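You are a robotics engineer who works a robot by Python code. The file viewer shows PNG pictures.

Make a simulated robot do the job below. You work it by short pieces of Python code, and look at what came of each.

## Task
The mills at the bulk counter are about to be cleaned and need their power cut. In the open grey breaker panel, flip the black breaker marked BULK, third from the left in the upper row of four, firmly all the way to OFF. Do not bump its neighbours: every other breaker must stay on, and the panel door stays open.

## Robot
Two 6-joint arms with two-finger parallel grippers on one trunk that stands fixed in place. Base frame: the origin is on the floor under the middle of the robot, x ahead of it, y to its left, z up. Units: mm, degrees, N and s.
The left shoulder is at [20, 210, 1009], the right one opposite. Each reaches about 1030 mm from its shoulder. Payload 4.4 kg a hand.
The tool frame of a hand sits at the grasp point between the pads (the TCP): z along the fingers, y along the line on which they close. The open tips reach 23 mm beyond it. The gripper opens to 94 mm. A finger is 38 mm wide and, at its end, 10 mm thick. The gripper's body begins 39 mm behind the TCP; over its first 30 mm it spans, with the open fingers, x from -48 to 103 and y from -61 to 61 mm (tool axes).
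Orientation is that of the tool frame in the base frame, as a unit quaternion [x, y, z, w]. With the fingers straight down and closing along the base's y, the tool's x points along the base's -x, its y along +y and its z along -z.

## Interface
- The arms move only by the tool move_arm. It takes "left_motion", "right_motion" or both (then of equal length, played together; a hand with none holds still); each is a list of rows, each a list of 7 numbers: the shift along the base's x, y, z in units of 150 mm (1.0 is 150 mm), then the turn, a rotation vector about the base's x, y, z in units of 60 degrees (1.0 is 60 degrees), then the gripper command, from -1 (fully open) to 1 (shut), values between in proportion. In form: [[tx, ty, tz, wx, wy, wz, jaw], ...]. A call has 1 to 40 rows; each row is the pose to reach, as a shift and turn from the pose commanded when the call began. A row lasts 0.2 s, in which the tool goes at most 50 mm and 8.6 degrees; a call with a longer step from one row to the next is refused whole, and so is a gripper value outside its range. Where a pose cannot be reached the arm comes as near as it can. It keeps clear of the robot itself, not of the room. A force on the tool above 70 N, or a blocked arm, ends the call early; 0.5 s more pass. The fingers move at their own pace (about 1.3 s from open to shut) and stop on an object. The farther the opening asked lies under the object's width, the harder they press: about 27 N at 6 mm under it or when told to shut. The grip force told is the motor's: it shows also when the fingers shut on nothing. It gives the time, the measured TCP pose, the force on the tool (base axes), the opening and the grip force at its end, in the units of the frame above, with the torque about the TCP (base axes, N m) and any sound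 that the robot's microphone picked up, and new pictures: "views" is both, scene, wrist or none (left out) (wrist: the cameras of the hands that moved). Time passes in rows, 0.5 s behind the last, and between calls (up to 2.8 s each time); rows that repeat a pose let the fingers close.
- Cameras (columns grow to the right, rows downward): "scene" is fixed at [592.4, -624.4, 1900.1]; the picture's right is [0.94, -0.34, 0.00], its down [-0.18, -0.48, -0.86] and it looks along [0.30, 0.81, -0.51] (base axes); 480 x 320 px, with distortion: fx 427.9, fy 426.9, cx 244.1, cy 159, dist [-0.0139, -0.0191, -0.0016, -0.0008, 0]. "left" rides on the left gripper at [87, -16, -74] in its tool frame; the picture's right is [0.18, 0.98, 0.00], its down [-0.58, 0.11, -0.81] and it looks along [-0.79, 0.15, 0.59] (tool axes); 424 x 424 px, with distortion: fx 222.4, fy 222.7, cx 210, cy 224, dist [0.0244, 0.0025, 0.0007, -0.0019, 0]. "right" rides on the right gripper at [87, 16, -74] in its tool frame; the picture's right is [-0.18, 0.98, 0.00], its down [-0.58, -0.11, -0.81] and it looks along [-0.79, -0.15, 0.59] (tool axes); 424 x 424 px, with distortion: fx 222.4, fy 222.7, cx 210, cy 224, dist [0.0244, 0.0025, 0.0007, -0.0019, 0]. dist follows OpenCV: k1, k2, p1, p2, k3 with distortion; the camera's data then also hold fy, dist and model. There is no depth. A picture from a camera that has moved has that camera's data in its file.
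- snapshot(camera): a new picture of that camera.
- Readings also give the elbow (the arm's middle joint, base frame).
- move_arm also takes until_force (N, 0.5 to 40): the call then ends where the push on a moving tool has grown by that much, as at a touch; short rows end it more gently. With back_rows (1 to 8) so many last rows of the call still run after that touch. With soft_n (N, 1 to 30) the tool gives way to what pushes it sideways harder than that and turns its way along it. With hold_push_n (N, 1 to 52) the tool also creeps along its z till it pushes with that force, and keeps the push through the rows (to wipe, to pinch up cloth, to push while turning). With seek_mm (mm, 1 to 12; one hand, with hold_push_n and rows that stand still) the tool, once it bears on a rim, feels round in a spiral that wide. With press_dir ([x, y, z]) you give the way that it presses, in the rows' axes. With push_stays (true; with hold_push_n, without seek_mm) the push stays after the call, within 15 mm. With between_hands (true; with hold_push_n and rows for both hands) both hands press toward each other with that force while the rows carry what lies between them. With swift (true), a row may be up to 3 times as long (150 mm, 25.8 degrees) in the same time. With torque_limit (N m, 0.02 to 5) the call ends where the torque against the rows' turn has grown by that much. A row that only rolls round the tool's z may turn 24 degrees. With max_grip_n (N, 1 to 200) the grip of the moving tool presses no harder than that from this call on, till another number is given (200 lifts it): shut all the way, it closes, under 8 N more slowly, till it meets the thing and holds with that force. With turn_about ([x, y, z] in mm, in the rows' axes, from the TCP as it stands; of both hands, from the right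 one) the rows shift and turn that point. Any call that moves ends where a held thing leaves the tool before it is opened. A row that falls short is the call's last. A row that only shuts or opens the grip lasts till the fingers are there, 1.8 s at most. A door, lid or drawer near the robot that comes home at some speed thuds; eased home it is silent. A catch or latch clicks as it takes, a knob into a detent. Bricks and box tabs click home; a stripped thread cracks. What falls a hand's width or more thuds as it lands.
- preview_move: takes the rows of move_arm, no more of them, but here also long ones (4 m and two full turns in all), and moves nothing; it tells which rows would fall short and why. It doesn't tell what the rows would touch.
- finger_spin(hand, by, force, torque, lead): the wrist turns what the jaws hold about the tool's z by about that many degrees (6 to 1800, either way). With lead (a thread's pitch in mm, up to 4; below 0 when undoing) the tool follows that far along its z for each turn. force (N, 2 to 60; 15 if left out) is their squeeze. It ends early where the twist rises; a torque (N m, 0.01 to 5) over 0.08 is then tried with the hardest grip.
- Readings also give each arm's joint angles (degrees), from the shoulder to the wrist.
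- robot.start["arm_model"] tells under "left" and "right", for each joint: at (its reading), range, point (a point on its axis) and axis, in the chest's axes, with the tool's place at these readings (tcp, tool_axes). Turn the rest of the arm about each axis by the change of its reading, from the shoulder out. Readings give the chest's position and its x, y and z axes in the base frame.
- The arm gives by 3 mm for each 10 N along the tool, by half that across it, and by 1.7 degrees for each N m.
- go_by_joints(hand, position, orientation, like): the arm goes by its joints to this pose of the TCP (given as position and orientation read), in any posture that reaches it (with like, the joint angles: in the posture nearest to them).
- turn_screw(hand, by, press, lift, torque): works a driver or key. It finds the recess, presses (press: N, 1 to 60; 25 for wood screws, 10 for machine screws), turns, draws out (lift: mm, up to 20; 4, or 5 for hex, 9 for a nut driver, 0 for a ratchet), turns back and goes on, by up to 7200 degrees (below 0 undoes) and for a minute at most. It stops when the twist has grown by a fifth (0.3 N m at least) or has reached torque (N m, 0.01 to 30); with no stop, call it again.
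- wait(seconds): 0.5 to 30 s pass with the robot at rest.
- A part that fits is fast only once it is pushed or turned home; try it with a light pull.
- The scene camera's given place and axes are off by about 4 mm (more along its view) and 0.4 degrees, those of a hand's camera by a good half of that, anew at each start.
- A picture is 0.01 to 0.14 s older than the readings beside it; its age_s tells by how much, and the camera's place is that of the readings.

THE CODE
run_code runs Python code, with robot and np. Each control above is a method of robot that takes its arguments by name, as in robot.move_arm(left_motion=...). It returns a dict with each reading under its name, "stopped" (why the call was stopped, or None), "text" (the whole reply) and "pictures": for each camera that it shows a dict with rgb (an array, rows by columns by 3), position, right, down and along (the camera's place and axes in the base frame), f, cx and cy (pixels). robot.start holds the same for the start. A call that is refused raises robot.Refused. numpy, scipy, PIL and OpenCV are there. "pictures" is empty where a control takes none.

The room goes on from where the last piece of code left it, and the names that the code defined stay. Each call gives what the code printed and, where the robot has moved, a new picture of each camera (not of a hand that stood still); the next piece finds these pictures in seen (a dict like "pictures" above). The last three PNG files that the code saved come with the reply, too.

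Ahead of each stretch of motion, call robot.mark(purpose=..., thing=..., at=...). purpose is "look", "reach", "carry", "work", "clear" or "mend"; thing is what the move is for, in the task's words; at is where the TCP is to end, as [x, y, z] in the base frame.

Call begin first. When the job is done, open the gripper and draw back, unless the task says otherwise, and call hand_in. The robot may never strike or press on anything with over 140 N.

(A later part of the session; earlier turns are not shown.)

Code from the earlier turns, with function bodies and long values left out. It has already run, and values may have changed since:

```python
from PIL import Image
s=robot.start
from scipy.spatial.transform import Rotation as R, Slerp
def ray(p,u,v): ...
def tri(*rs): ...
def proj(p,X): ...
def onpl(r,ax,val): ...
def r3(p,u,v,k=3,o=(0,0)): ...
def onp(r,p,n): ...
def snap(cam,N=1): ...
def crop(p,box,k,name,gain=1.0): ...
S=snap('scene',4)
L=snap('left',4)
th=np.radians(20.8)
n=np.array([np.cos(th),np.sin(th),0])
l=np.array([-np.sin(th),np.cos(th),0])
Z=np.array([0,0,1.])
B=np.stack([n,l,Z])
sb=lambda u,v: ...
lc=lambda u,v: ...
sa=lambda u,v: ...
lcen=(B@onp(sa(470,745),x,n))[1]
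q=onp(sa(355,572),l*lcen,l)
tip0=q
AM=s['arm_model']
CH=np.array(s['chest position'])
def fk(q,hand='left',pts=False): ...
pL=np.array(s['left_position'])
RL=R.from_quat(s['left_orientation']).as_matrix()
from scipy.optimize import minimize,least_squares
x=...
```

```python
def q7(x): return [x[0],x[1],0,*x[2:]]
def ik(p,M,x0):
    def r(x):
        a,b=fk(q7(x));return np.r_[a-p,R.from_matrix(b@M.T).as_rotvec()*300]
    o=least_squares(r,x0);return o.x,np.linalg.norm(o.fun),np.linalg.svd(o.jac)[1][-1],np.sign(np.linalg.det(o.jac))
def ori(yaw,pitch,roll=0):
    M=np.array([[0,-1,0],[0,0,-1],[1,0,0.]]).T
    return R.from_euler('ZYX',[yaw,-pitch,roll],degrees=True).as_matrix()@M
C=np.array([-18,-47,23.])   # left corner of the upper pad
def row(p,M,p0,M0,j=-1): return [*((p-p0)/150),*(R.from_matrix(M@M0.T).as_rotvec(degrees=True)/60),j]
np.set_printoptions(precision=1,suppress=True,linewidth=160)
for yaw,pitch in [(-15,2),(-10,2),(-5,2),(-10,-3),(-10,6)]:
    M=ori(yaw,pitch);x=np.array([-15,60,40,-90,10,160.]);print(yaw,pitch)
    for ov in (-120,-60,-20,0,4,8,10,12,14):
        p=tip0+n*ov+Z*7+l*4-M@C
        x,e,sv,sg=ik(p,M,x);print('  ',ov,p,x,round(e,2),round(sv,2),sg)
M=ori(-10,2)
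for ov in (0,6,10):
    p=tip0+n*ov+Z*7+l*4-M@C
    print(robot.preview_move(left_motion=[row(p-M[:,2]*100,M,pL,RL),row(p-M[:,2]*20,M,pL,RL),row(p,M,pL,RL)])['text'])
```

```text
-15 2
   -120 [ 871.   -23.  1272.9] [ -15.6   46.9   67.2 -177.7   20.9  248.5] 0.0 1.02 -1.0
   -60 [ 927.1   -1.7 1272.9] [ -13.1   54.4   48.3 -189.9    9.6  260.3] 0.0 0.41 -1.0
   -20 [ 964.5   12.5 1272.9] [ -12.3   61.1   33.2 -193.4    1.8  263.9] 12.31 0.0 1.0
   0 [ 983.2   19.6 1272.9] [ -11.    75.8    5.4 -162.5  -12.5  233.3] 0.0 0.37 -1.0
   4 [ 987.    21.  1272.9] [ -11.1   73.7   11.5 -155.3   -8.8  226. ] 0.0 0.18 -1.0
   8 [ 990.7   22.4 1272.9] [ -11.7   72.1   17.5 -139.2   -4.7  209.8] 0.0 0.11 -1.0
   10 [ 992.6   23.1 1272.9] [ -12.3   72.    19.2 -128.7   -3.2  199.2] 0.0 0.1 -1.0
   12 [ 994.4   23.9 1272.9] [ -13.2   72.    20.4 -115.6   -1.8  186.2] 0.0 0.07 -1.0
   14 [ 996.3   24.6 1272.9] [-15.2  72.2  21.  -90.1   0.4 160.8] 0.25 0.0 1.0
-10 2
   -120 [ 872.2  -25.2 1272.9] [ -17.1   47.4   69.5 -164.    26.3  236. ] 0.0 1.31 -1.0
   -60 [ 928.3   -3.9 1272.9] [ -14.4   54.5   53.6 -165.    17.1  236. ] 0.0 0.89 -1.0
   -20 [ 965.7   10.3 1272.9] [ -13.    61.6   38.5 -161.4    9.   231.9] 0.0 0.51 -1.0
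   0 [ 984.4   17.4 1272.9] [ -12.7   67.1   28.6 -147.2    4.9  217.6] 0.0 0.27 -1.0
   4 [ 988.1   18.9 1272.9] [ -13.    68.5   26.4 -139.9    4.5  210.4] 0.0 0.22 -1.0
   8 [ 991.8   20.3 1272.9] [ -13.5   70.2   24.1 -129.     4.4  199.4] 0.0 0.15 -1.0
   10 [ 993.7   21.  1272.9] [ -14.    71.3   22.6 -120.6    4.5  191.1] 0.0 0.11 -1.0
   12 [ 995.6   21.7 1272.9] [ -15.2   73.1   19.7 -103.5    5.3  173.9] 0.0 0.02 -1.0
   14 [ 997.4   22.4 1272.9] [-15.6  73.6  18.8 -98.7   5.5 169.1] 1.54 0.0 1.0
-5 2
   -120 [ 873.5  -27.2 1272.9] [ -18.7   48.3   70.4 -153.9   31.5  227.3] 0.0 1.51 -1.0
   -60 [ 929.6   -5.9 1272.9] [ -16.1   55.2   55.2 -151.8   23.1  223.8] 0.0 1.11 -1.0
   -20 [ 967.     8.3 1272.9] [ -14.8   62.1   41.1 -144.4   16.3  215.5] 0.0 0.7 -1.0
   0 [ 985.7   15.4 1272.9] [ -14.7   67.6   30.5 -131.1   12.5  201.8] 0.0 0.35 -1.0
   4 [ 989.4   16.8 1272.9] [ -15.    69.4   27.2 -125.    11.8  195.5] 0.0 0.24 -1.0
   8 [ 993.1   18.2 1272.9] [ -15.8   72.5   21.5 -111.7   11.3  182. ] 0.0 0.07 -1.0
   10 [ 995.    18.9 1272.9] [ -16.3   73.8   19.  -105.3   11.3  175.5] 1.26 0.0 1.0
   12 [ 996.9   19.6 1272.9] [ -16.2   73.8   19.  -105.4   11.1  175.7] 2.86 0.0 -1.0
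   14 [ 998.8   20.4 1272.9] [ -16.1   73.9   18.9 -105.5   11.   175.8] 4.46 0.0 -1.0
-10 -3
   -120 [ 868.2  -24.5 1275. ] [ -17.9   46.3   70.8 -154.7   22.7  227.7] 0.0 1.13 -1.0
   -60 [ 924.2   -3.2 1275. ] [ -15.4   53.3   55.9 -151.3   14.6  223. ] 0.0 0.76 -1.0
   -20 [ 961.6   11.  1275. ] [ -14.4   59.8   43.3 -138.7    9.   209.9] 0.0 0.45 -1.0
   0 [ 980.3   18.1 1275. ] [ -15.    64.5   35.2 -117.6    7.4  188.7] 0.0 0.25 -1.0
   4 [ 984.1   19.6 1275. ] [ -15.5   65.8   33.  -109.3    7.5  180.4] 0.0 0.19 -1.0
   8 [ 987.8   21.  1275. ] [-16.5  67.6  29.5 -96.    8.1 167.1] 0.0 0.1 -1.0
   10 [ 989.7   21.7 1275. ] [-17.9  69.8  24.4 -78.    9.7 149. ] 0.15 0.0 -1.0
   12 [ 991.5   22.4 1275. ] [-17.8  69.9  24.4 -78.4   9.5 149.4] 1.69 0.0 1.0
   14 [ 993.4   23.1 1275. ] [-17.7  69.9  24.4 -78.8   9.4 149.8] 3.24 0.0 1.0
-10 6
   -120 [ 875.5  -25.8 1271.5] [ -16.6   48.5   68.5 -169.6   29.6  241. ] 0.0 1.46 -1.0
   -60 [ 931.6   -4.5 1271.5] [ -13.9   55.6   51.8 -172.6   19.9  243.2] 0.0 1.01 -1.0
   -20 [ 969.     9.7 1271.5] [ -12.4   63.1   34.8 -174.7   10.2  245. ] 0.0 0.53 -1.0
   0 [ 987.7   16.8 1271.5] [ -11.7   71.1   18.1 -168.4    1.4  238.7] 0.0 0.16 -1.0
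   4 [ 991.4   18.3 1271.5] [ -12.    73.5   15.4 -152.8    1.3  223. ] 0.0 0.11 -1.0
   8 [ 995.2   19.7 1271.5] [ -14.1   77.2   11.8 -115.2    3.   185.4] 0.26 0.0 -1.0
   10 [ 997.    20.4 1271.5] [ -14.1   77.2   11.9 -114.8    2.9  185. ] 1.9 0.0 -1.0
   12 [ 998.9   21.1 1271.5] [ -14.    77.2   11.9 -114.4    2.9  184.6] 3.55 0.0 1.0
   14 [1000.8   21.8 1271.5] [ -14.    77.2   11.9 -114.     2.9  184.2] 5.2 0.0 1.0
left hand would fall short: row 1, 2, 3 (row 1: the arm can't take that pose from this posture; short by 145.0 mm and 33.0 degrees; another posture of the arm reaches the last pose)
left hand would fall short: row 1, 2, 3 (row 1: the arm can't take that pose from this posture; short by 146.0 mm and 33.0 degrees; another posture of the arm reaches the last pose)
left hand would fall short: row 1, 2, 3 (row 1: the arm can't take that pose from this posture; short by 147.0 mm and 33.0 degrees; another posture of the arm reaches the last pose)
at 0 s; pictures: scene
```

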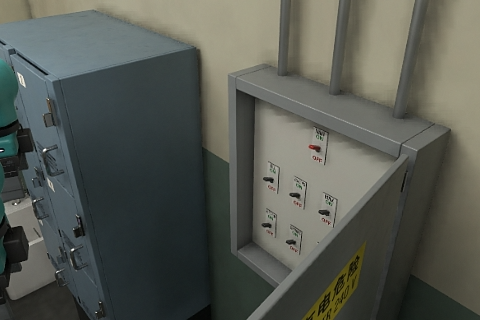

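```python
x0=np.delete(np.array(s['left_joint angles']),2)
print(ik(*fk(q7(x0)),x0)[2:])
def solve_c(target,j5,j6,roll=0,c=C,xi=(-15,60,40,160)):
    # put the pad point c on target, with given J5,J6 and given slope of the pad's x
    def r(y):
        p,M=fk(q7([y[0],y[1],y[2],j5,j6,y[3]]));return np.r_[p+M@c-target,(np.degrees(np.arcsin(M[2,0]))+roll)]
    o=least_squares(r,xi);y=o.x
    return np.array([y[0],y[1],y[2],j5,j6,y[3]]),np.linalg.norm(o.fun)
def ypr(M): return np.degrees([np.arctan2(M[1,2],M[0,2]),np.arcsin(M[2,2]),-np.arcsin(M[2,0])])
xs,e=solve_c(tip0-n*90+l*25+Z*12,-90,25);print(xs,e)
path=[x0+(xs-x0)*u for u in np.linspace(0,1,21)[1:]]
for x in path[::2]:
    p,M,P=fk(q7(x),pts=True);print(p,ypr(M),P[3],P[5],ik(p,M,x)[2:])
for j6 in (4,8,12):
    ext=[]
    for ov in (-60,-40,-20,-10,-5,0,2,4,6,8,10,12):
        x,e=solve_c(tip0+n*ov+l*4+Z*7,-90,j6+max(0,-ov)*0.15);ext.append(x)
        p,M=fk(q7(x))
        if ov>=0:print(len(path)+len(ext),ov,x,round(e,1),p,ypr(M),ik(p,M,x)[2:])
    print(j6,robot.preview_move(left_motion=[row(*fk(q7(x)),pL,RL) for x in path+ext])['text'])
```

```text
(np.float64(2.4081059345323377), np.float64(-1.0))
[-23.3  46.7  65.6 -90.   25.  168.5] 5.988086733732703e-10
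[ 449.7  152.4 1455.8] [ 17.2 -85.7   4.3] [ 122.   281.1 1461.7] [ 436.8  148.5 1632.3] (np.float64(2.3327116835506905), np.float64(-1.0))
[ 507.5  144.7 1443.7] [ 19.6 -76.8  13.2] [ 147.1  264.  1457.8] [ 469.3  131.2 1616. ] (np.float64(2.1874290808881174), np.float64(-1.0))
[ 564.1  138.3 1432.9] [ 20.9 -67.8  21.3] [ 172.7  248.  1451.5] [ 501.6  114.4 1596.7] (np.float64(2.0517083276995125), np.float64(-1.0))
[ 618.7  131.4 1422.9] [ 21.3 -58.9  27.1] [ 198.5  233.4 1442.8] [ 533.4   98.3 1574.4] (np.float64(1.9236296551805048), np.float64(-1.0))
[ 670.6  122.4 1412.8] [ 20.5 -50.2  29.6] [ 224.5  220.  1431.8] [ 564.6   82.8 1548.9] (np.float64(1.7967431274029881), np.float64(-1.0))
[ 719.1  110.  1401.1] [ 18.6 -42.2  28.5] [ 250.2  208.  1418.5] [ 594.9   68.1 1520. ] (np.float64(1.6611435184501266), np.float64(-1.0))
[ 763.7   93.3 1386.5] [ 15.6 -35.   24.4] [ 275.6  197.5 1403. ] [ 624.    54.4 1487.9] (np.float64(1.5065043344217124), np.float64(-1.0))
[ 803.7   72.2 1367.1] [ 11.4 -28.8  18.4] [ 300.5  188.3 1385.4] [ 651.6   41.7 1452.5] (np.float64(1.327062593997355), np.float64(-1.0))
[ 838.2   47.1 1341.6] [  6.  -24.1  11.3] [ 324.5  180.5 1365.7] [ 677.5   30.2 1413.8] (np.float64(1.1245217298258512), np.float64(-1.0))
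[ 866.5   18.7 1308.8] [ -0.4 -20.9   3.8] [ 347.6  174.2 1344.1] [ 701.2   20.  1372. ] (np.float64(0.9052981982260196), np.float64(-1.0))
26 0 [-16.3  63.1  37.3 -90.    4.  161.1] 0.0 [ 977.3   21.2 1276.1] [-15.   -5.6  -0. ] (np.float64(0.07347388497581059), np.float64(-1.0))
27 2 [-16.3  63.8  36.  -90.    4.  161. ] 0.0 [ 979.6   21.7 1275.9] [-14.8  -5.1  -0. ] (np.float64(0.06870186851764032), np.float64(-1.0))
28 4 [-16.2  64.6  34.6 -90.    4.  161. ] 0.0 [ 982.    22.1 1275.6] [-14.5  -4.5  -0. ] (np.float64(0.06317810156819259), np.float64(-1.0))
29 6 [-16.1  65.5  33.  -90.    4.  161. ] 0.0 [ 984.4   22.6 1275.3] [-14.2  -3.9  -0. ] (np.float64(0.056631879144014206), np.float64(-1.0))
30 8 [-16.1  66.5  31.2 -90.    4.  160.9] 0.0 [ 986.9   23.  1275. ] [-13.9  -3.1  -0. ] (np.float64(0.04858821265894578), np.float64(-1.0))
31 10 [-16.   67.8  28.9 -90.    4.  160.9] 0.0 [ 989.5   23.3 1274.6] [-13.5  -2.2  -0. ] (np.float64(0.03804948868564166), np.float64(-1.0))
32 12 [-15.9  69.6  25.8 -90.    4.  160.8] 0.0 [ 992.5   23.5 1274.1] [-13.   -0.9  -0. ] (np.float64(0.021854004579588294), np.float64(-1.0))
4 every row is in reach
26 0 [-17.1  63.6  36.4 -90.    8.  161.5] 0.0 [ 977.4   19.6 1276.5] [-11.9  -6.2  -0. ] (np.float64(0.13866901089192285), np.float64(-1.0))
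27 2 [-17.1  64.4  35.  -90.    8.  161.4] 0.0 [ 979.8   20.1 1276.2] [-11.6  -5.7  -0. ] (np.float64(0.1280803353966623), np.float64(-1.0))
28 4 [-17.   65.3  33.5 -90.    8.  161.3] 0.0 [ 982.2   20.5 1275.9] [-11.3  -5.1   0. ] (np.float64(0.11564132888360105), np.float64(-1.0))
29 6 [-16.9  66.2  31.7 -90.    8.  161.3] 0.0 [ 984.6   21.  1275.6] [-11.   -4.4   0. ] (np.float64(0.10055900146063901), np.float64(-1.0))
30 8 [-16.9  67.4  29.6 -90.    8.  161.1] 0.0 [ 987.2   21.4 1275.2] [-10.6  -3.5  -0. ] (np.float64(0.081265844173979), np.float64(-1.0))
31 10 [-16.8  69.   26.8 -90.    8.  161. ] 0.0 [ 990.1   21.7 1274.7] [-10.2  -2.4  -0. ] (np.float64(0.053511762828208534), np.float64(-1.0))
32 12 [-16.7  72.3  20.8 -90.    8.  160.6] 0.2 [ 993.9   21.7 1273.6] [-9.2  0.   0. ] (np.float64(0.010565197663368036), np.float64(1.0))
8 every row is in reach
26 0 [-17.9  64.6  34.7 -90.   12.  161.9] 0.0 [ 977.9   17.8 1276.6] [-8.5 -6.6 -0. ] (np.float64(0.18544212598484863), np.float64(-1.0))
27 2 [-17.9  65.5  33.1 -90.   12.  161.7] 0.0 [ 980.3   18.3 1276.3] [-8.3 -6.  -0. ] (np.float64(0.1662425840805841), np.float64(-1.0))
28 4 [-17.8  66.5  31.3 -90.   12.  161.6] 0.0 [ 982.8   18.8 1276. ] [-7.9 -5.2 -0. ] (np.float64(0.14284359326388235), np.float64(-1.0))
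29 6 [-17.7  67.7  29.1 -90.   12.  161.4] 0.0 [ 985.5   19.2 1275.6] [-7.6 -4.4 -0. ] (np.float64(0.11255754432551529), np.float64(-1.0))
30 8 [-17.6  69.5  26.  -90.   12.  161.2] 0.0 [ 988.4   19.6 1275. ] [-7.1 -3.1 -0. ] (np.float64(0.06726982100481955), np.float64(-1.0))
31 10 [-17.5  72.4  20.8 -90.   12.  160.6] 0.6 [ 991.7   19.9 1273.9] [-6.3 -1.   0.1] (np.float64(0.01585132474367344), np.float64(1.0))
32 12 [-17.5  72.4  20.8 -90.   12.  160.4] 2.2 [ 992.    21.  1273.4] [-6.2 -1.1  0.3] (np.float64(0.015845331305233742), np.float64(1.0))
12 every row is in reach
at 0 s; pictures: scene
```

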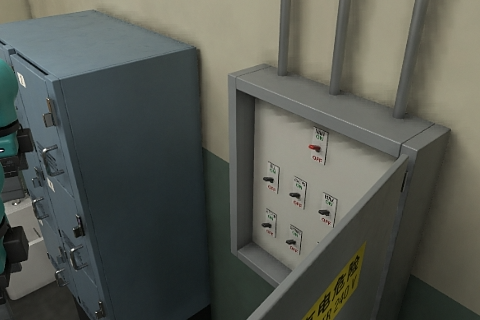

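```python
def prof(N,a=0.25):
    t=(np.arange(N)+.5)/N;v=np.minimum(1,np.minimum(t,1-t)/a);return np.cumsum(v)/v.sum()
xs,e=solve_c(tip0-n*90+l*35+Z*20,-88,20,roll=6);print(xs,e)
poses=[fk(q7(x0+(xs-x0)*u)) for u in prof(20,0.22)]
cp,cM=fk(q7(x0))
def steps(poses,p,M):
    o=[]
    for a,b in poses:
        o.append((np.linalg.norm(a-p),np.degrees(R.from_matrix(b@M.T).magnitude())));p,M=a,b
    return np.max(o,0)
st=steps(poses,cp,cM);print(st,poses[-1][0],ypr(poses[-1][1]))
rows=[row(p,M,cp,cM) for p,M in poses]
pv=robot.preview_move(left_motion=rows)['text'];print(pv)
if st[0]<50 and st[1]<8.6 and 'every row' in pv:
    robot.mark(purpose='reach',thing='black breaker marked BULK',at=[float(v) for v in poses[-1][0]])
    r1=robot.move_arm(left_motion=rows,views='both');print(r1['text'])
    cp,cM=poses[-1]
```

```text
[-21.9  44.3  67.9 -88.   20.  158.3] 6.642897144395106e-10
[37.7 10.4] [ 873.7   21.2 1295.8] [ -8. -20.   6.]
every row is in reach
at 0 s; pictures: scene
```

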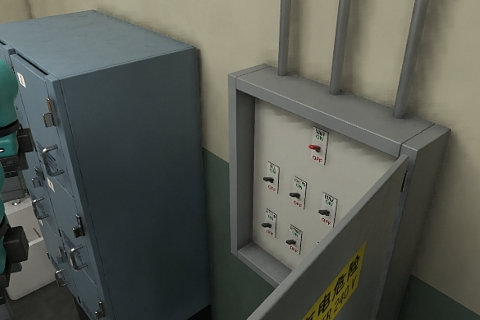

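```python
poses=[fk(q7(x0+(xs-x0)*u)) for u in prof(25,0.2)]
st=steps(poses,cp,cM);print(st)
rows=[row(p,M,cp,cM) for p,M in poses]
pv=robot.preview_move(left_motion=rows)['text'];print(pv)
if st[0]<50 and st[1]<8.6 and 'every row' in pv:
    robot.mark(purpose='reach',thing='black breaker marked BULK',at=[float(v) for v in poses[-1][0]])
    r1=robot.move_arm(left_motion=rows,views='both');print(r1['text'])
    cp,cM=poses[-1]
    L1=snap('left',3);S1=snap('scene',3)
    Image.fromarray(np.rot90(L1['rgb'],-1)).resize((1272,1272),Image.LANCZOS).save('a.png')
    print(cp,ypr(cM),ypr(R.from_quat(r1['left_orientation']).as_matrix()),fk(r1['left_joint angles'])[0])
```

```text
[29.4  8.1]
every row is in reach
time_s: 5.4
left_position: [873.5, 21.5, 1293.0]
left_orientation: [-0.501, 0.648, -0.412, 0.398]
left_wrist_force: [0.2, 0.5, 0.1]
left_torque: [-0.02, 0.01, -0.04]
left_grip_width: 94.1
left_grasp_force: 0.0
left_joint angles: [-21.9, 44.3, 0.0, 67.9, -87.5, 19.8, 157.8]
left_elbow: [348.5, 189.0, 1342.9]
right_position: [425.7, -141.1, 1461.9]
right_orientation: [0.001, 1.0, -0.001, 0.0]
right_wrist_force: [0.2, -0.1, 0.2]
right_torque: [0.0, 0.01, 0.02]
right_grip_width: 94.2
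right_grasp_force: 0.1
right_joint angles: [-42.5, 11.4, 0.0, 69.5, -15.8, 112.2, 38.2]
right_elbow: [119.5, -281.5, 1462.1]
left joints allow a turn about the tool's z of: [330.0, -10.0]
chest position: [0.5, -0.8, 1009.2]
chest axes: [[1.0, 0.0, 0.0], [0.0, 1.0, 0.0], [0.0, 0.0, 1.0]]
[ 873.7   21.2 1295.8] [ -8. -20.   6.] [ -8.3 -20.1   5.9] [ 873.7   20.3 1295.1]
at 5 s; pictures: scene, left, a.png
```

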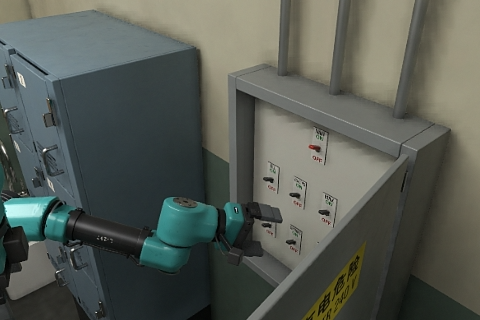

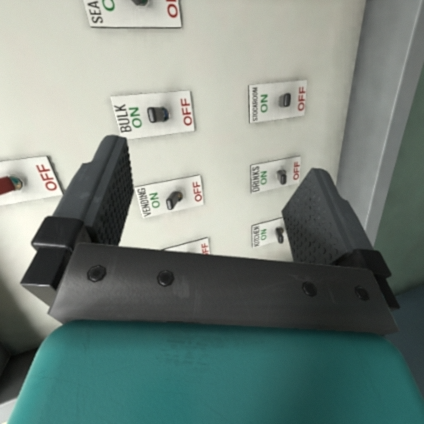

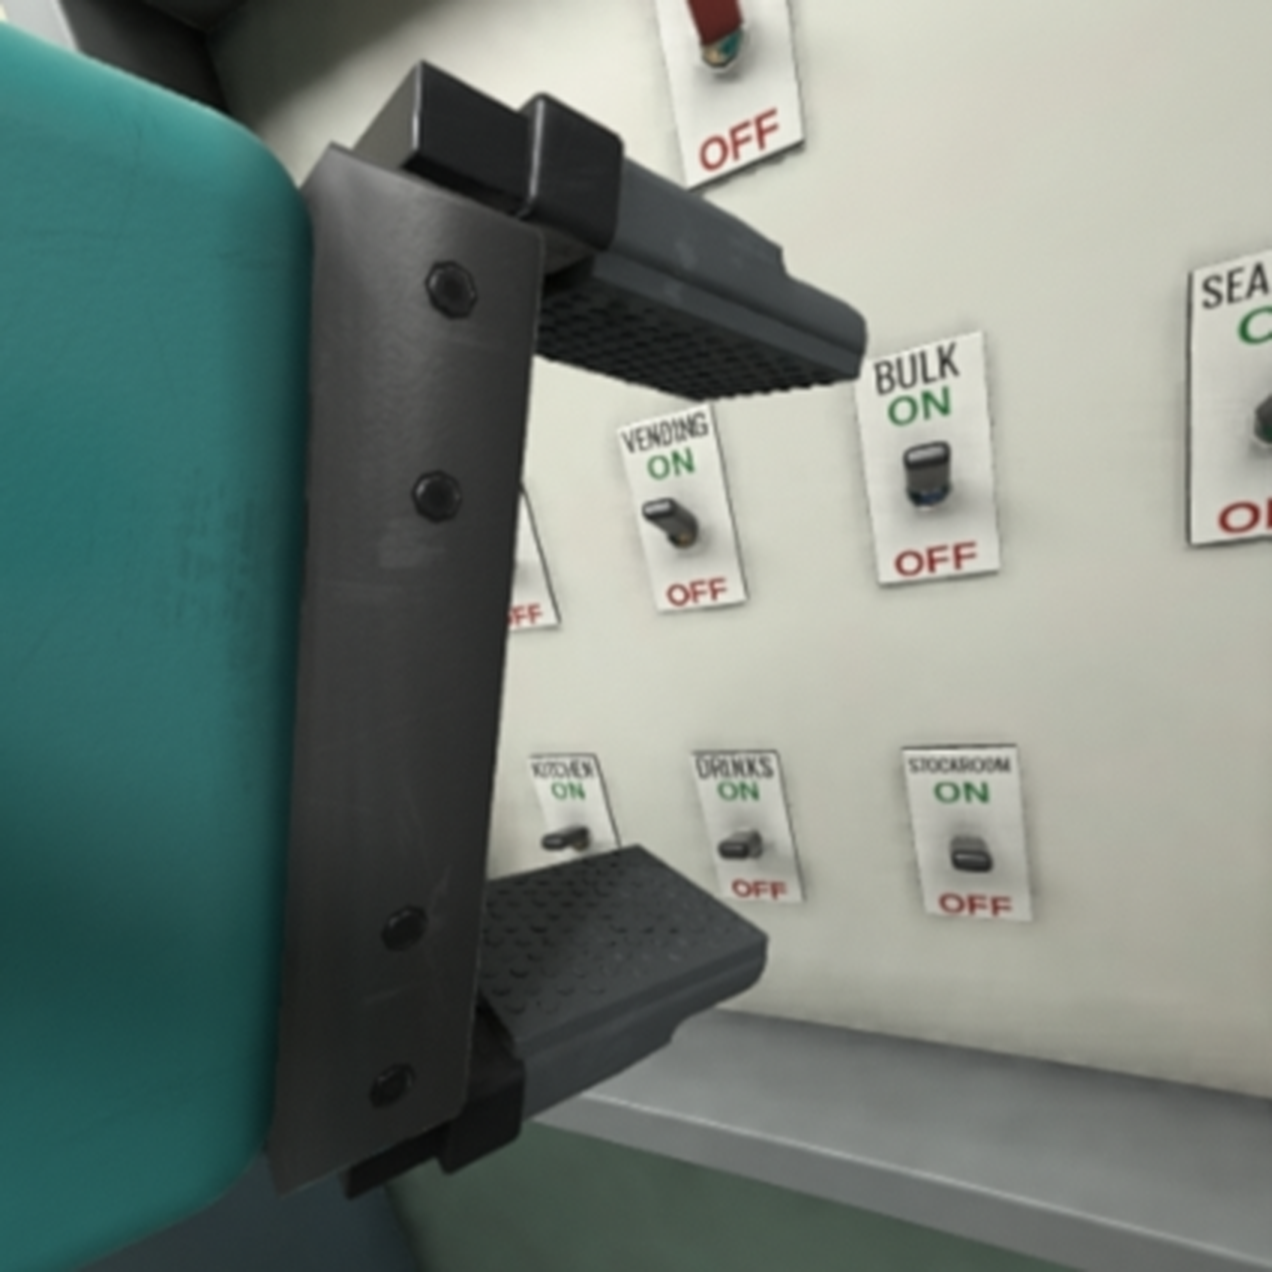

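```python
# picture a.png is the left picture turned clockwise, 3x
def rr(p,u,v,k=3): return ray(p,(v+.5)/k-.5,423-((u+.5)/k-.5))
sc=lambda u,v:r3(S,u,v,6,(220,90))
for nm,a,b in [('bulk off',sa(470,745),(935,559)),('bulk on',sa(522,415),(919,407)),('bulk tr',sa(662,355),(981,331)),('bulk br',sa(588,860),(1000,570)),('bulk tip',sa(355,572),(927,452)),('drinks off',sb(826,653),(759,889)),('kitchen on',sb(546,271),(568,791)),('main off',sc(583,413),(738,142)),('vend off',sc(466,683),(696,592))]:
    x,e=tri(a,rr(L1,*b));print(nm,x,B@x,e)
x,e=tri(lc(439,597),rr(L1,759,889));print('LL drinks',B@x,e)
x,e=tri(lc(175,623),rr(L1,975,905));print('LL stock',B@x,e)
p1=np.array(r1['left_position']);M1=R.from_quat(r1['left_orientation']).as_matrix()
print('cam in tool',M1.T@(L1['position']-p1))
crop(S1,(215,180,305,270),12,'b.png',1.5)
for c in [(-19,-47,23),(19,-47,23),(19,47,23),(-19,47,23)]:
    print(c,(proj(S1,p1+M1@np.array(c))[0]-[215,180]+.5)*12)
crop(L1,(100,70,220,230),8,'c.png')
```

```text
bulk off [1040.4   39.7 1262.9] [ 986.6 -332.3 1262.9] [4.7, 4.7]
bulk on [1043.1   40.8 1315.4] [ 989.6 -332.3 1315.4] [4.4, 4.4]
bulk tr [1050.7   23.1 1334.4] [ 990.4 -351.5 1334.4] [4.8, 4.8]
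bulk br [1047.6   21.5 1255.8] [ 986.9 -352.  1255.8] [4.6, 4.6]
bulk tip [1015.1   30.3 1304.1] [ 959.7 -332.1 1304.1] [5.5, 5.5]
drinks off [1002.1  116.4 1121.4] [ 978.1 -247.1 1121.4] [4.5, 4.5]
kitchen on [ 980.5  215.5 1160.4] [ 993.1 -146.8 1160.4] [5.1, 5.1]
main off [1028.4   84.5 1412.1] [ 991.4 -286.2 1412.1] [4.3, 4.3]
vend off [1011.9  127.4 1260.6] [ 991.2 -240.2 1260.6] [4.7, 4.7]
LL drinks [ 990.6 -244.8 1109.9] [3.0, 3.0]
LL stock [ 992.  -335.2 1109. ] [3.0, 3.0]
cam in tool [ 84.7 -18.  -74.9]
(-19, -47, 23) [780.5 414.3]
(19, -47, 23) [831.8 566.3]
(19, 47, 23) [622.7 928. ]
(-19, 47, 23) [580.4 772.5]
at 5 s; pictures: b.png, c.png
```

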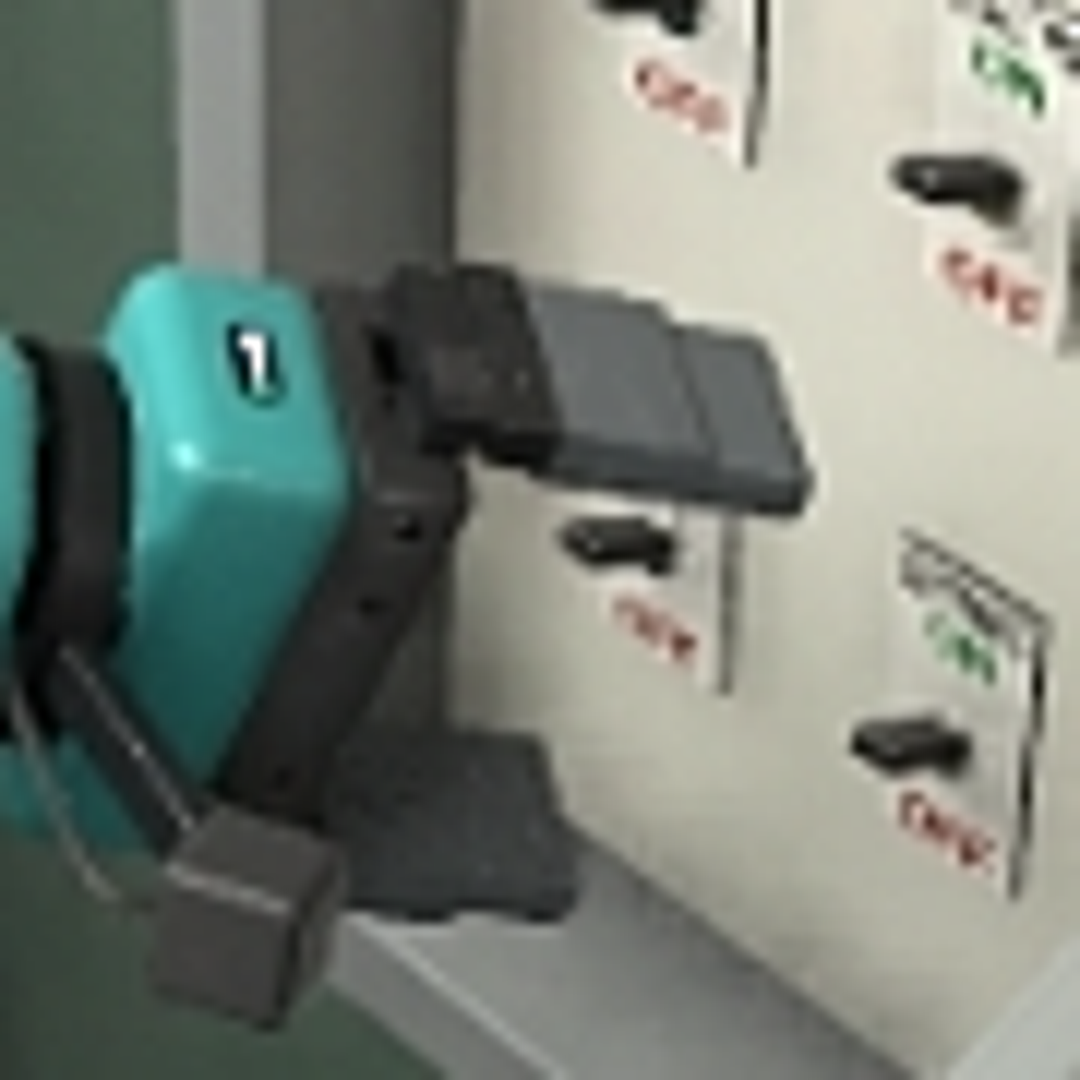

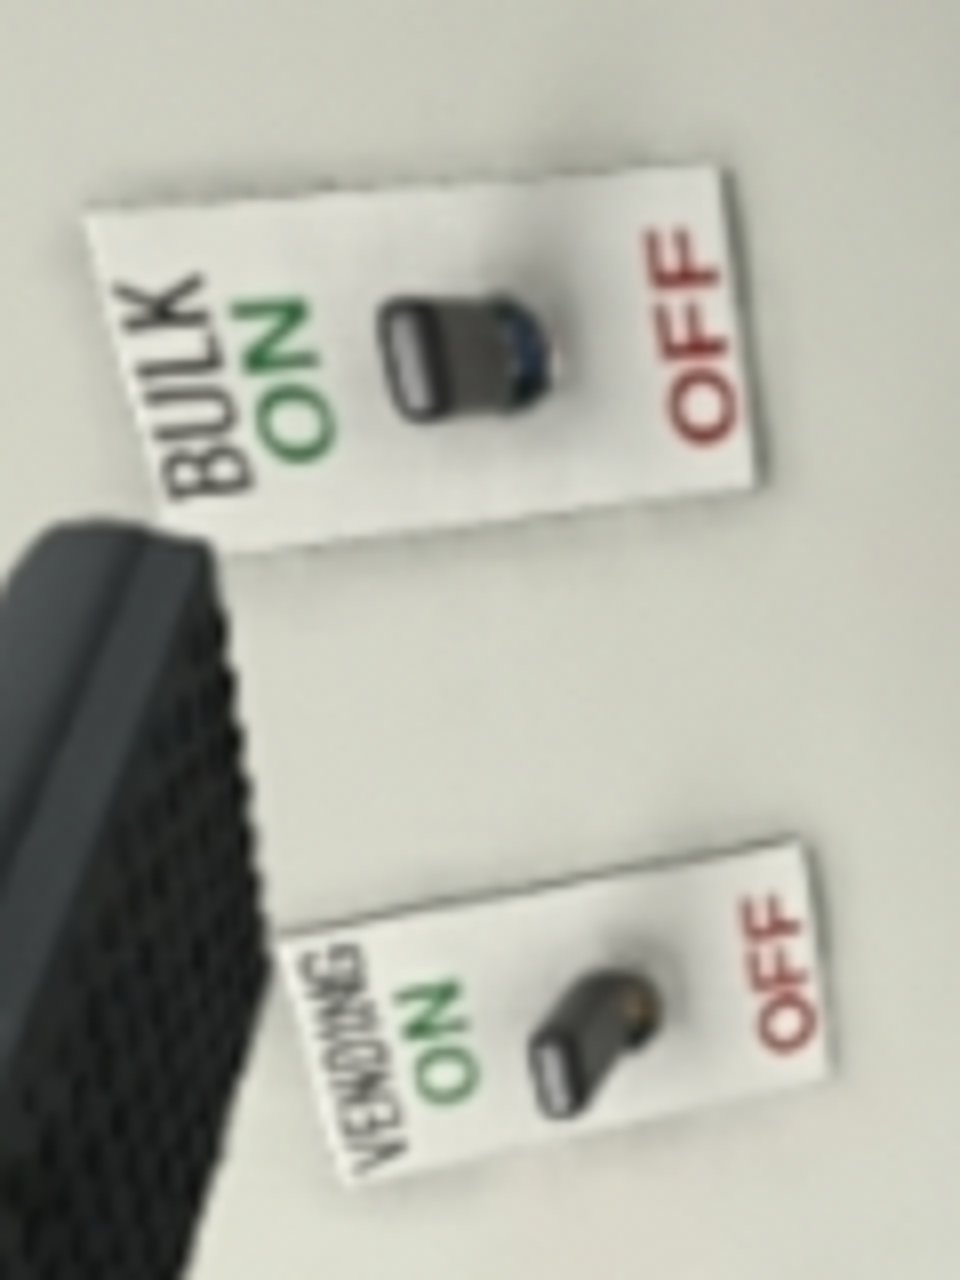

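```python
def px(u,v,k,o=(0,0)): return np.array([(u+.5)/k-.5+o[0],(v+.5)/k-.5+o[1]])
def pr(u,v,k=3): return np.array([(v+.5)/k-.5,423-((u+.5)/k-.5)])
Ma=lambda p:np.stack([p['right'],p['down'],p['along']],1)
Mc=R.from_matrix([RL.T@Ma(L),M1.T@Ma(L1)]).mean().as_matrix();pc=np.array([87,-16,-74.])
def tool_of(p):
    M=R.from_matrix(Ma(p)@Mc.T).as_matrix();return p['position']-M@pc,M
views={'L0':tool_of(L),'L1':tool_of(L1)}
print(views['L0'][0],views['L1'][0])
A_=lambda u,v:px(u,v,18,(300,180));B_=lambda u,v:px(u,v,12,(225,195));C_=lambda u,v:px(u,v,6,(220,90));D_=lambda u,v:px(u,v,11,(130,185));E_=lambda u,v:px(u,v,8,(100,70));F_=lambda u,v:px(u,v,12,(215,180))
# (view, column from BULK to the left, row down, feature, pixel)
obs=[('S',0,0,'off',A_(470,745)),('S',0,0,'on',A_(522,415)),('S',0,0,'tr',A_(662,355)),('S',0,0,'br',A_(588,860)),('S',0,0,'tl',A_(408,228)),('S',0,0,'tip',A_(370,585)),
('S',2,1,'off',B_(536,451)),('S',1,1,'off',B_(826,653)),('S',2,1,'on',B_(546,271)),('S',1,1,'on',B_(842,470)),('S',2,0,'off',B_(871,107)),('S',1,0,'off',C_(466,683)),('S',1,0,'on',C_(474,578)),('S',2,0,'on',C_(317,487)),
('L0',2,1,'off',D_(713,568)),('L0',1,1,'off',D_(439,597)),('L0',0,1,'off',D_(175,623)),('L0',2,1,'on',D_(703,719)),
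('L1',0,0,'off',E_(690,335)),('L1',0,0,'on',E_(285,378)),('L1',0,0,'tr',E_(83,213)),('L1',0,0,'br',E_(719,164)),('L1',0,0,'bl',E_(754,486)),('L1',0,0,'tip',E_(404,360)),
('L1',1,0,'off',E_(780,972)),('L1',1,0,'on',E_(437,1042)),('L1',1,0,'br',E_(801,844)),('L1',1,0,'bl',E_(828,1076)),('L1',1,0,'tl',E_(347,1184)),('L1',1,0,'tip',E_(553,1076)),
('L1',0,1,'off',pr(975,905)),('L1',0,1,'on',pr(961,792)),('L1',0,1,'tl',pr(902,748)),('L1',0,1,'tr',pr(1016,745)),('L1',0,1,'br',pr(1032,921)),('L1',0,1,'tip',pr(971,861)),
('L1',1,1,'off',pr(759,889)),('L1',1,1,'on',pr(738,791)),('L1',1,1,'tip',pr(733,851)),('L1',2,1,'on',pr(568,791)),('L1',-1,0,'tl',pr(1192,270)),('L1',-1,0,'bl',pr(1191,544))]
fobs=[('W',None,(1,-1),px(850,138,8,(20,120))),('W',None,(-1,-1),px(912,562,8,(20,120))),('W',None,(1,1),px(340,146,8,(270,150))),('W',None,(-1,1),px(90,487,8,(270,150))),
('S','L1',(1,-1),F_(800,517)),('S','L1',(-1,1),F_(540,735)),('S','L1',(1,1),F_(581,880))]
feats=['off','on','tl','tr','bl','br','tip']
def cam(p,pos,M):
    q=dict(p);q.update(position=pos,right=M[:,0],down=M[:,1],along=M[:,2]);return q
def unpack(x):
    vk=list(views)
    T={k:(views[k][0]+x[28+6*i:31+6*i],R.from_rotvec(x[31+6*i:34+6*i],degrees=True).as_matrix()@views[k][1]) for i,k in enumerate(vk)}
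    pcc=pc+x[6:9];Mcc=R.from_rotvec(x[9:12],degrees=True).as_matrix()@Mc
    cams={'S':cam(S,S['position']+x[:3],R.from_rotvec(x[3:6],degrees=True).as_matrix()@Ma(S)),'W':cam(L,pcc,Mcc)}
    for k,(p,M) in T.items(): cams[k]=cam(L,p+M@pcc,M@Mcc)
    t=np.radians(20.8+x[15]);Bn=np.array([[np.cos(t),np.sin(t),0],[-np.sin(t),np.cos(t),0],[0,0,1]])
    O=np.array([1040,38,1292.])+x[12:15]
    w,h=20+x[18],40+x[19]
    F=dict(off=(0,0,-27+x[20]),on=(0,0,26+x[21]),tl=(0,w,h+x[27]),tr=(0,-w,h+x[27]),bl=(0,w,-h+x[27]),br=(0,-w,-h+x[27]),tip=(-28+x[22],0,15+x[23]))
    pt=lambda c,r_,f:O+(np.array(F[f])+[0,c*(90+x[16]),-r_*(150+x[17])])@Bn
    fin=lambda sg:np.array([sg[0]*(19+x[24]),sg[1]*(47+x[25]),23+x[26]])
    return cams,T,pt,fin,O,Bn
def res(x):
    cams,T,pt,fin,O,Bn=unpack(x);r=[]
    for v,c,r_,f,uv in obs: r+=list((proj(cams[v],pt(c,r_,f))[0]-uv)/0.5)
    for v,k,sg,uv in fobs:
        X=fin(sg) if k is None else T[k][0]+T[k][1]@fin(sg)
        r+=list((proj(cams[v],X)[0]-uv)/(1.0 if k is None else 0.5))
    sig=np.r_[[4]*3,[.4]*3,[2.5]*3,[.25]*3,[50]*3,.3,2,2,3,5,.1,5,8,8,.7,1,.7,10,([.8]*3+[.15]*3)*len(views)]
    return np.r_[r,x/sig]
def ba():
    o=least_squares(res,np.zeros(28+6*len(views)),loss='soft_l1',f_scale=2);x=o.x
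    print('cost',o.cost,len(o.fun));print(np.round(x,2).tolist())
    U=unpack(x);cams,T,pt,fin,O,Bn=U
    tip=pt(0,0,'tip');print('tip',tip,B@tip,'O',B@O,'dist',np.linalg.norm(tip-[20.5,208.8,1009.2]))
    for k in T: print(k,T[k][0],'corner-tip',B@(T[k][0]+T[k][1]@fin((-1,-1))-tip))
    print(o.fun[:2*(len(obs)+len(fobs))])
    return U
U=ba()
```

```text
[ 420.7  158.8 1461.9] [ 873.7   23.6 1295.4]
cost 170.76394652904813 138
[-0.83, -2.1, -1.79, -0.2, -0.21, -0.23, -0.83, -3.91, 0.95, 0.18, -0.03, 0.01, 4.63, -1.42, -1.73, 0.41, -0.63, -0.86, -0.66, -0.59, -0.0, 0.59, 1.06, -0.92, -0.59, 1.0, -0.12, 6.16, 0.04, 0.13, 0.05, 0.03, -0.03, 0.05, -0.01, -0.05, 0.02, 0.08, -0.0, -0.06]
tip [1019.5   26.8 1304.3] [ 962.6 -337.  1304.3] O [ 989.5 -336.8 1290.3] dist 1057.4753428127513
L0 [ 420.8  158.9 1461.9] corner-tip [-512.6  284.7  134.7]
L1 [ 873.6   23.5 1295.4] corner-tip [-97.5  41.2  29.8]
[  0.3   0.4  -0.5   0.1  -0.5   0.9  -0.2  -0.2   0.5  -0.2  -0.1  -0.3   0.9   0.3   0.    0.1   0.7   0.    0.1  -0.4 -50.8 -30.5   0.1   0.8   0.6  -0.1
   0.3   0.2  -0.2   0.2   0.2  -0.    0.2   0.1   0.2  -0.    0.6   0.1   0.1   0.   -1.1   0.   -0.9   0.    0.6  -0.2   0.8   0.1  -0.1  -0.5   0.6  -0.4
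   0.2  -0.6   0.9  -0.   -1.5   0.5  -0.    0.5  -0.6   0.1  -0.5  -0.3   1.2   0.1   1.5   0.5   0.1   0.1  -0.1  -0.2   0.   -0.3  -0.3  -0.5  -0.5   1.
  -0.3  -0.1   0.2  -0.2  -0.5   0.2   0.2   0.   -0.3   1.3  -0.8  -0.8   0.4  -0.3  -0.5  -0.2   0.4  -0.    0.2   0.8]
at 5 s; pictures: none, as the robot has not moved
```

```python
obs=[o for o in obs if not(o[0]=='S' and o[1:4]==(2,0,'off'))]
U=ba();cams,T,pt,fin,O,Bn=U
# the lever in the frame of my commands
def to_cmd(X,k,cp,cM): return cp+cM@(T[k][1].T@(X-T[k][0]))
tipc=to_cmd(pt(0,0,'tip'),'L1',cp,cM);print('tip (command frame)',tipc,B@tipc)
C=np.array([-18.5,-47,23.])
def solve_e(ll,zz,el,j6,j5=-90,roll=3):
    def r(y):
        p,M=fk(q7([y[0],y[1],el,j5,j6,y[2]]));return np.r_[(B@(p+M@C-tipc))[1:]-[ll,zz],np.degrees(np.arcsin(M[2,0]))+roll]
    y=least_squares(r,[-16,70,158]).x
    return np.array([y[0],y[1],el,j5,j6,y[2]])
for el,j6 in [(21,0),(23,2),(24,3),(26,4)]:
    x=solve_e(8,4,el,j6);p,M=fk(q7(x));print(x,B@(p+M@C-tipc),ypr(M))
xa=solve_e(8,11,24,3)
poses=[fk(q7(xs+(xa-xs)*u)) for u in prof(10,0.35)]
for p,M in poses: print(p,B@(p+M@C-tipc),B@(p+M@np.array([-19,61,23])-tipc))
print(steps(poses,cp,cM),robot.preview_move(left_motion=[row(p,M,cp,cM) for p,M in poses])['text'])
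```

```text
cost 15.35563062094738 136
[-0.58, -0.88, -1.56, -0.26, -0.19, -0.27, -0.5, -3.98, 0.59, 0.17, -0.02, 0.01, 4.7, -1.61, -1.61, 0.41, -0.44, -0.57, -0.62, -0.53, -0.0, 0.55, 1.05, -0.96, -0.53, 1.16, -0.07, 6.11, 0.02, 0.14, 0.03, 0.03, -0.02, 0.05, -0.0, -0.1, 0.03, 0.09, -0.0, -0.06]
tip [1019.6   26.6 1304.4] [ 962.6 -337.2 1304.4] O [ 989.5 -337.  1290.4] dist 1057.5949839785292
L0 [ 420.8  158.9 1461.9] corner-tip [-512.7  284.7  134.6]
L1 [ 873.7   23.5 1295.4] corner-tip [-97.4  41.3  29.9]
[ 0.3  0.2 -0.5  0.  -0.4  0.8 -0.2 -0.2  0.5 -0.4 -0.1 -0.4  0.6  0.1 -0.2 -0.   0.3 -0.1 -0.1 -0.5 -0.   0.5  0.4 -0.3 -0.1 -0.2 -0.1  0.2  0.2 -0.1  0.1
  0.1  0.2 -0.1  0.4  0.1  0.2  0.  -1.1 -0.  -0.9 -0.   0.6 -0.2  0.8  0.1 -0.2 -0.4  0.7 -0.4  0.2 -0.5  0.9  0.1 -1.4  0.6  0.   0.5 -0.7  0.1 -0.5 -0.3
  1.2  0.1  1.6  0.4  0.1  0.1 -0.1 -0.2 -0.1 -0.3 -0.2 -0.5 -0.5  1.  -0.3 -0.1  0.3 -0.3 -0.5  0.1  0.2  0.  -0.3  1.2 -0.9 -0.8  0.3 -0.4 -0.5 -0.3  0.2
  0.   0.1  0.9]
tip (command frame) [1019.6   25.3 1305.3] [ 962.1 -338.5 1305.3]
[-14.8  72.8  21.  -90.    0.  157.6] [8.6 8.  4. ] [-15.2   1.4   3. ]
[-15.2  71.7  23.  -90.    2.  157.7] [8.3 8.  4. ] [-14.   0.   3.]
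[-15.4  71.2  24.  -90.    3.  157.7] [7.9 8.  4. ] [-13.4  -0.6   3. ]
[-15.6  70.   26.  -90.    4.  157.8] [6.9 8.  4. ] [-12.9  -1.7   3. ]
[ 877.8   20.7 1295.9] [-94.5  39.4  28.8] [-120.1   67.4  -72.3]
[ 889.6   19.3 1295.9] [-84.5  34.3  29.5] [-108.5   60.7  -72.4]
[ 908.2   17.5 1295.3] [-68.9  26.8  30.1] [-89.9  50.5 -73.2]
[ 931.7   16.2 1293.2] [-49.   18.4  29.6] [-65.9  38.2 -75.2]
[ 952.1   16.2 1289.6] [-31.6  12.3  27.5] [-44.1  28.5 -78.5]
[ 969.3   17.5 1284.6] [-16.9   8.5  24. ] [-24.9  21.2 -82.9]
[ 983.    19.9 1278.3] [-5.2  6.9 19.1] [ -8.4  16.2 -88.4]
[ 990.7   22.3 1273.1] [ 1.4  7.1 14.9] [  1.6  14.2 -92.9]
[ 994.5   23.9 1269.6] [ 4.5  7.7 12. ] [  6.9  13.5 -95.8]
[ 995.6   24.5 1268.5] [ 5.5  8.  11. ] [  8.5  13.3 -96.8]
[23.6  3.2] every row is in reach
at 5 s; pictures: scene
```

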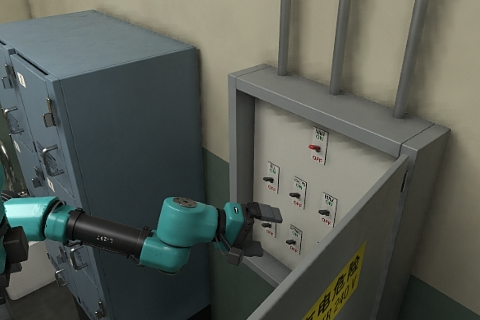

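```python
robot.mark(purpose='reach',thing='black breaker marked BULK',at=[float(v) for v in poses[-1][0]])
r2=robot.move_arm(left_motion=[row(p,M,cp,cM) for p,M in poses],views='both');print(r2['text'])
cp,cM=poses[-1]
L2=snap('left',3);S2=snap('scene',3)
Image.fromarray(np.rot90(L2['rgb'],-1)).resize((1272,1272),Image.LANCZOS).save('a.png')
crop(S2,(275,170,365,260),12,'b.png',1.5)
crop(L2,(90,120,210,240),9,'c.png',1.3)
print(cp,xa,ypr(cM),ypr(R.from_quat(r2['left_orientation']).as_matrix()),fk(r2['left_joint angles'])[0],tool_of(L2)[0])
```

```text
time_s: 7.9
left_position: [995.6, 25.6, 1269.2]
left_orientation: [-0.425, 0.567, -0.544, 0.45]
left_wrist_force: [-0.1, 0.5, 0.6]
left_torque: [0.04, 0.01, -0.01]
left_grip_width: 94.1
left_grasp_force: 0.1
left_joint angles: [-15.6, 70.7, 0.0, 24.1, -89.9, 2.9, 157.8]
left_elbow: [459.4, 133.3, 1158.4]
right_position: [425.7, -141.2, 1461.9]
right_orientation: [0.001, 1.0, -0.001, 0.0]
right_wrist_force: [1.0, -0.4, 0.2]
right_torque: [0.02, 0.04, -0.04]
right_grip_width: 94.2
right_grasp_force: 0.1
right_joint angles: [-42.5, 11.4, 0.0, 69.5, -15.8, 112.2, 38.2]
right_elbow: [119.5, -281.5, 1462.1]
left joints allow a turn about the tool's z of: [350.0, -40.0]
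chest position: [0.5, -0.8, 1009.2]
chest axes: [[1.0, 0.0, 0.0], [0.0, 1.0, 0.0], [0.0, 0.0, 1.0]]
[ 995.6   24.5 1268.5] [-15.6  70.8  24.  -90.    3.  157.7] [-13.4  -0.2   3. ] [-13.5  -0.2   2.7] [ 995.2   24.2 1269.5] [ 995.3   26.4 1269. ]
at 8 s; pictures: scene, left, a.png, b.png, c.png
```

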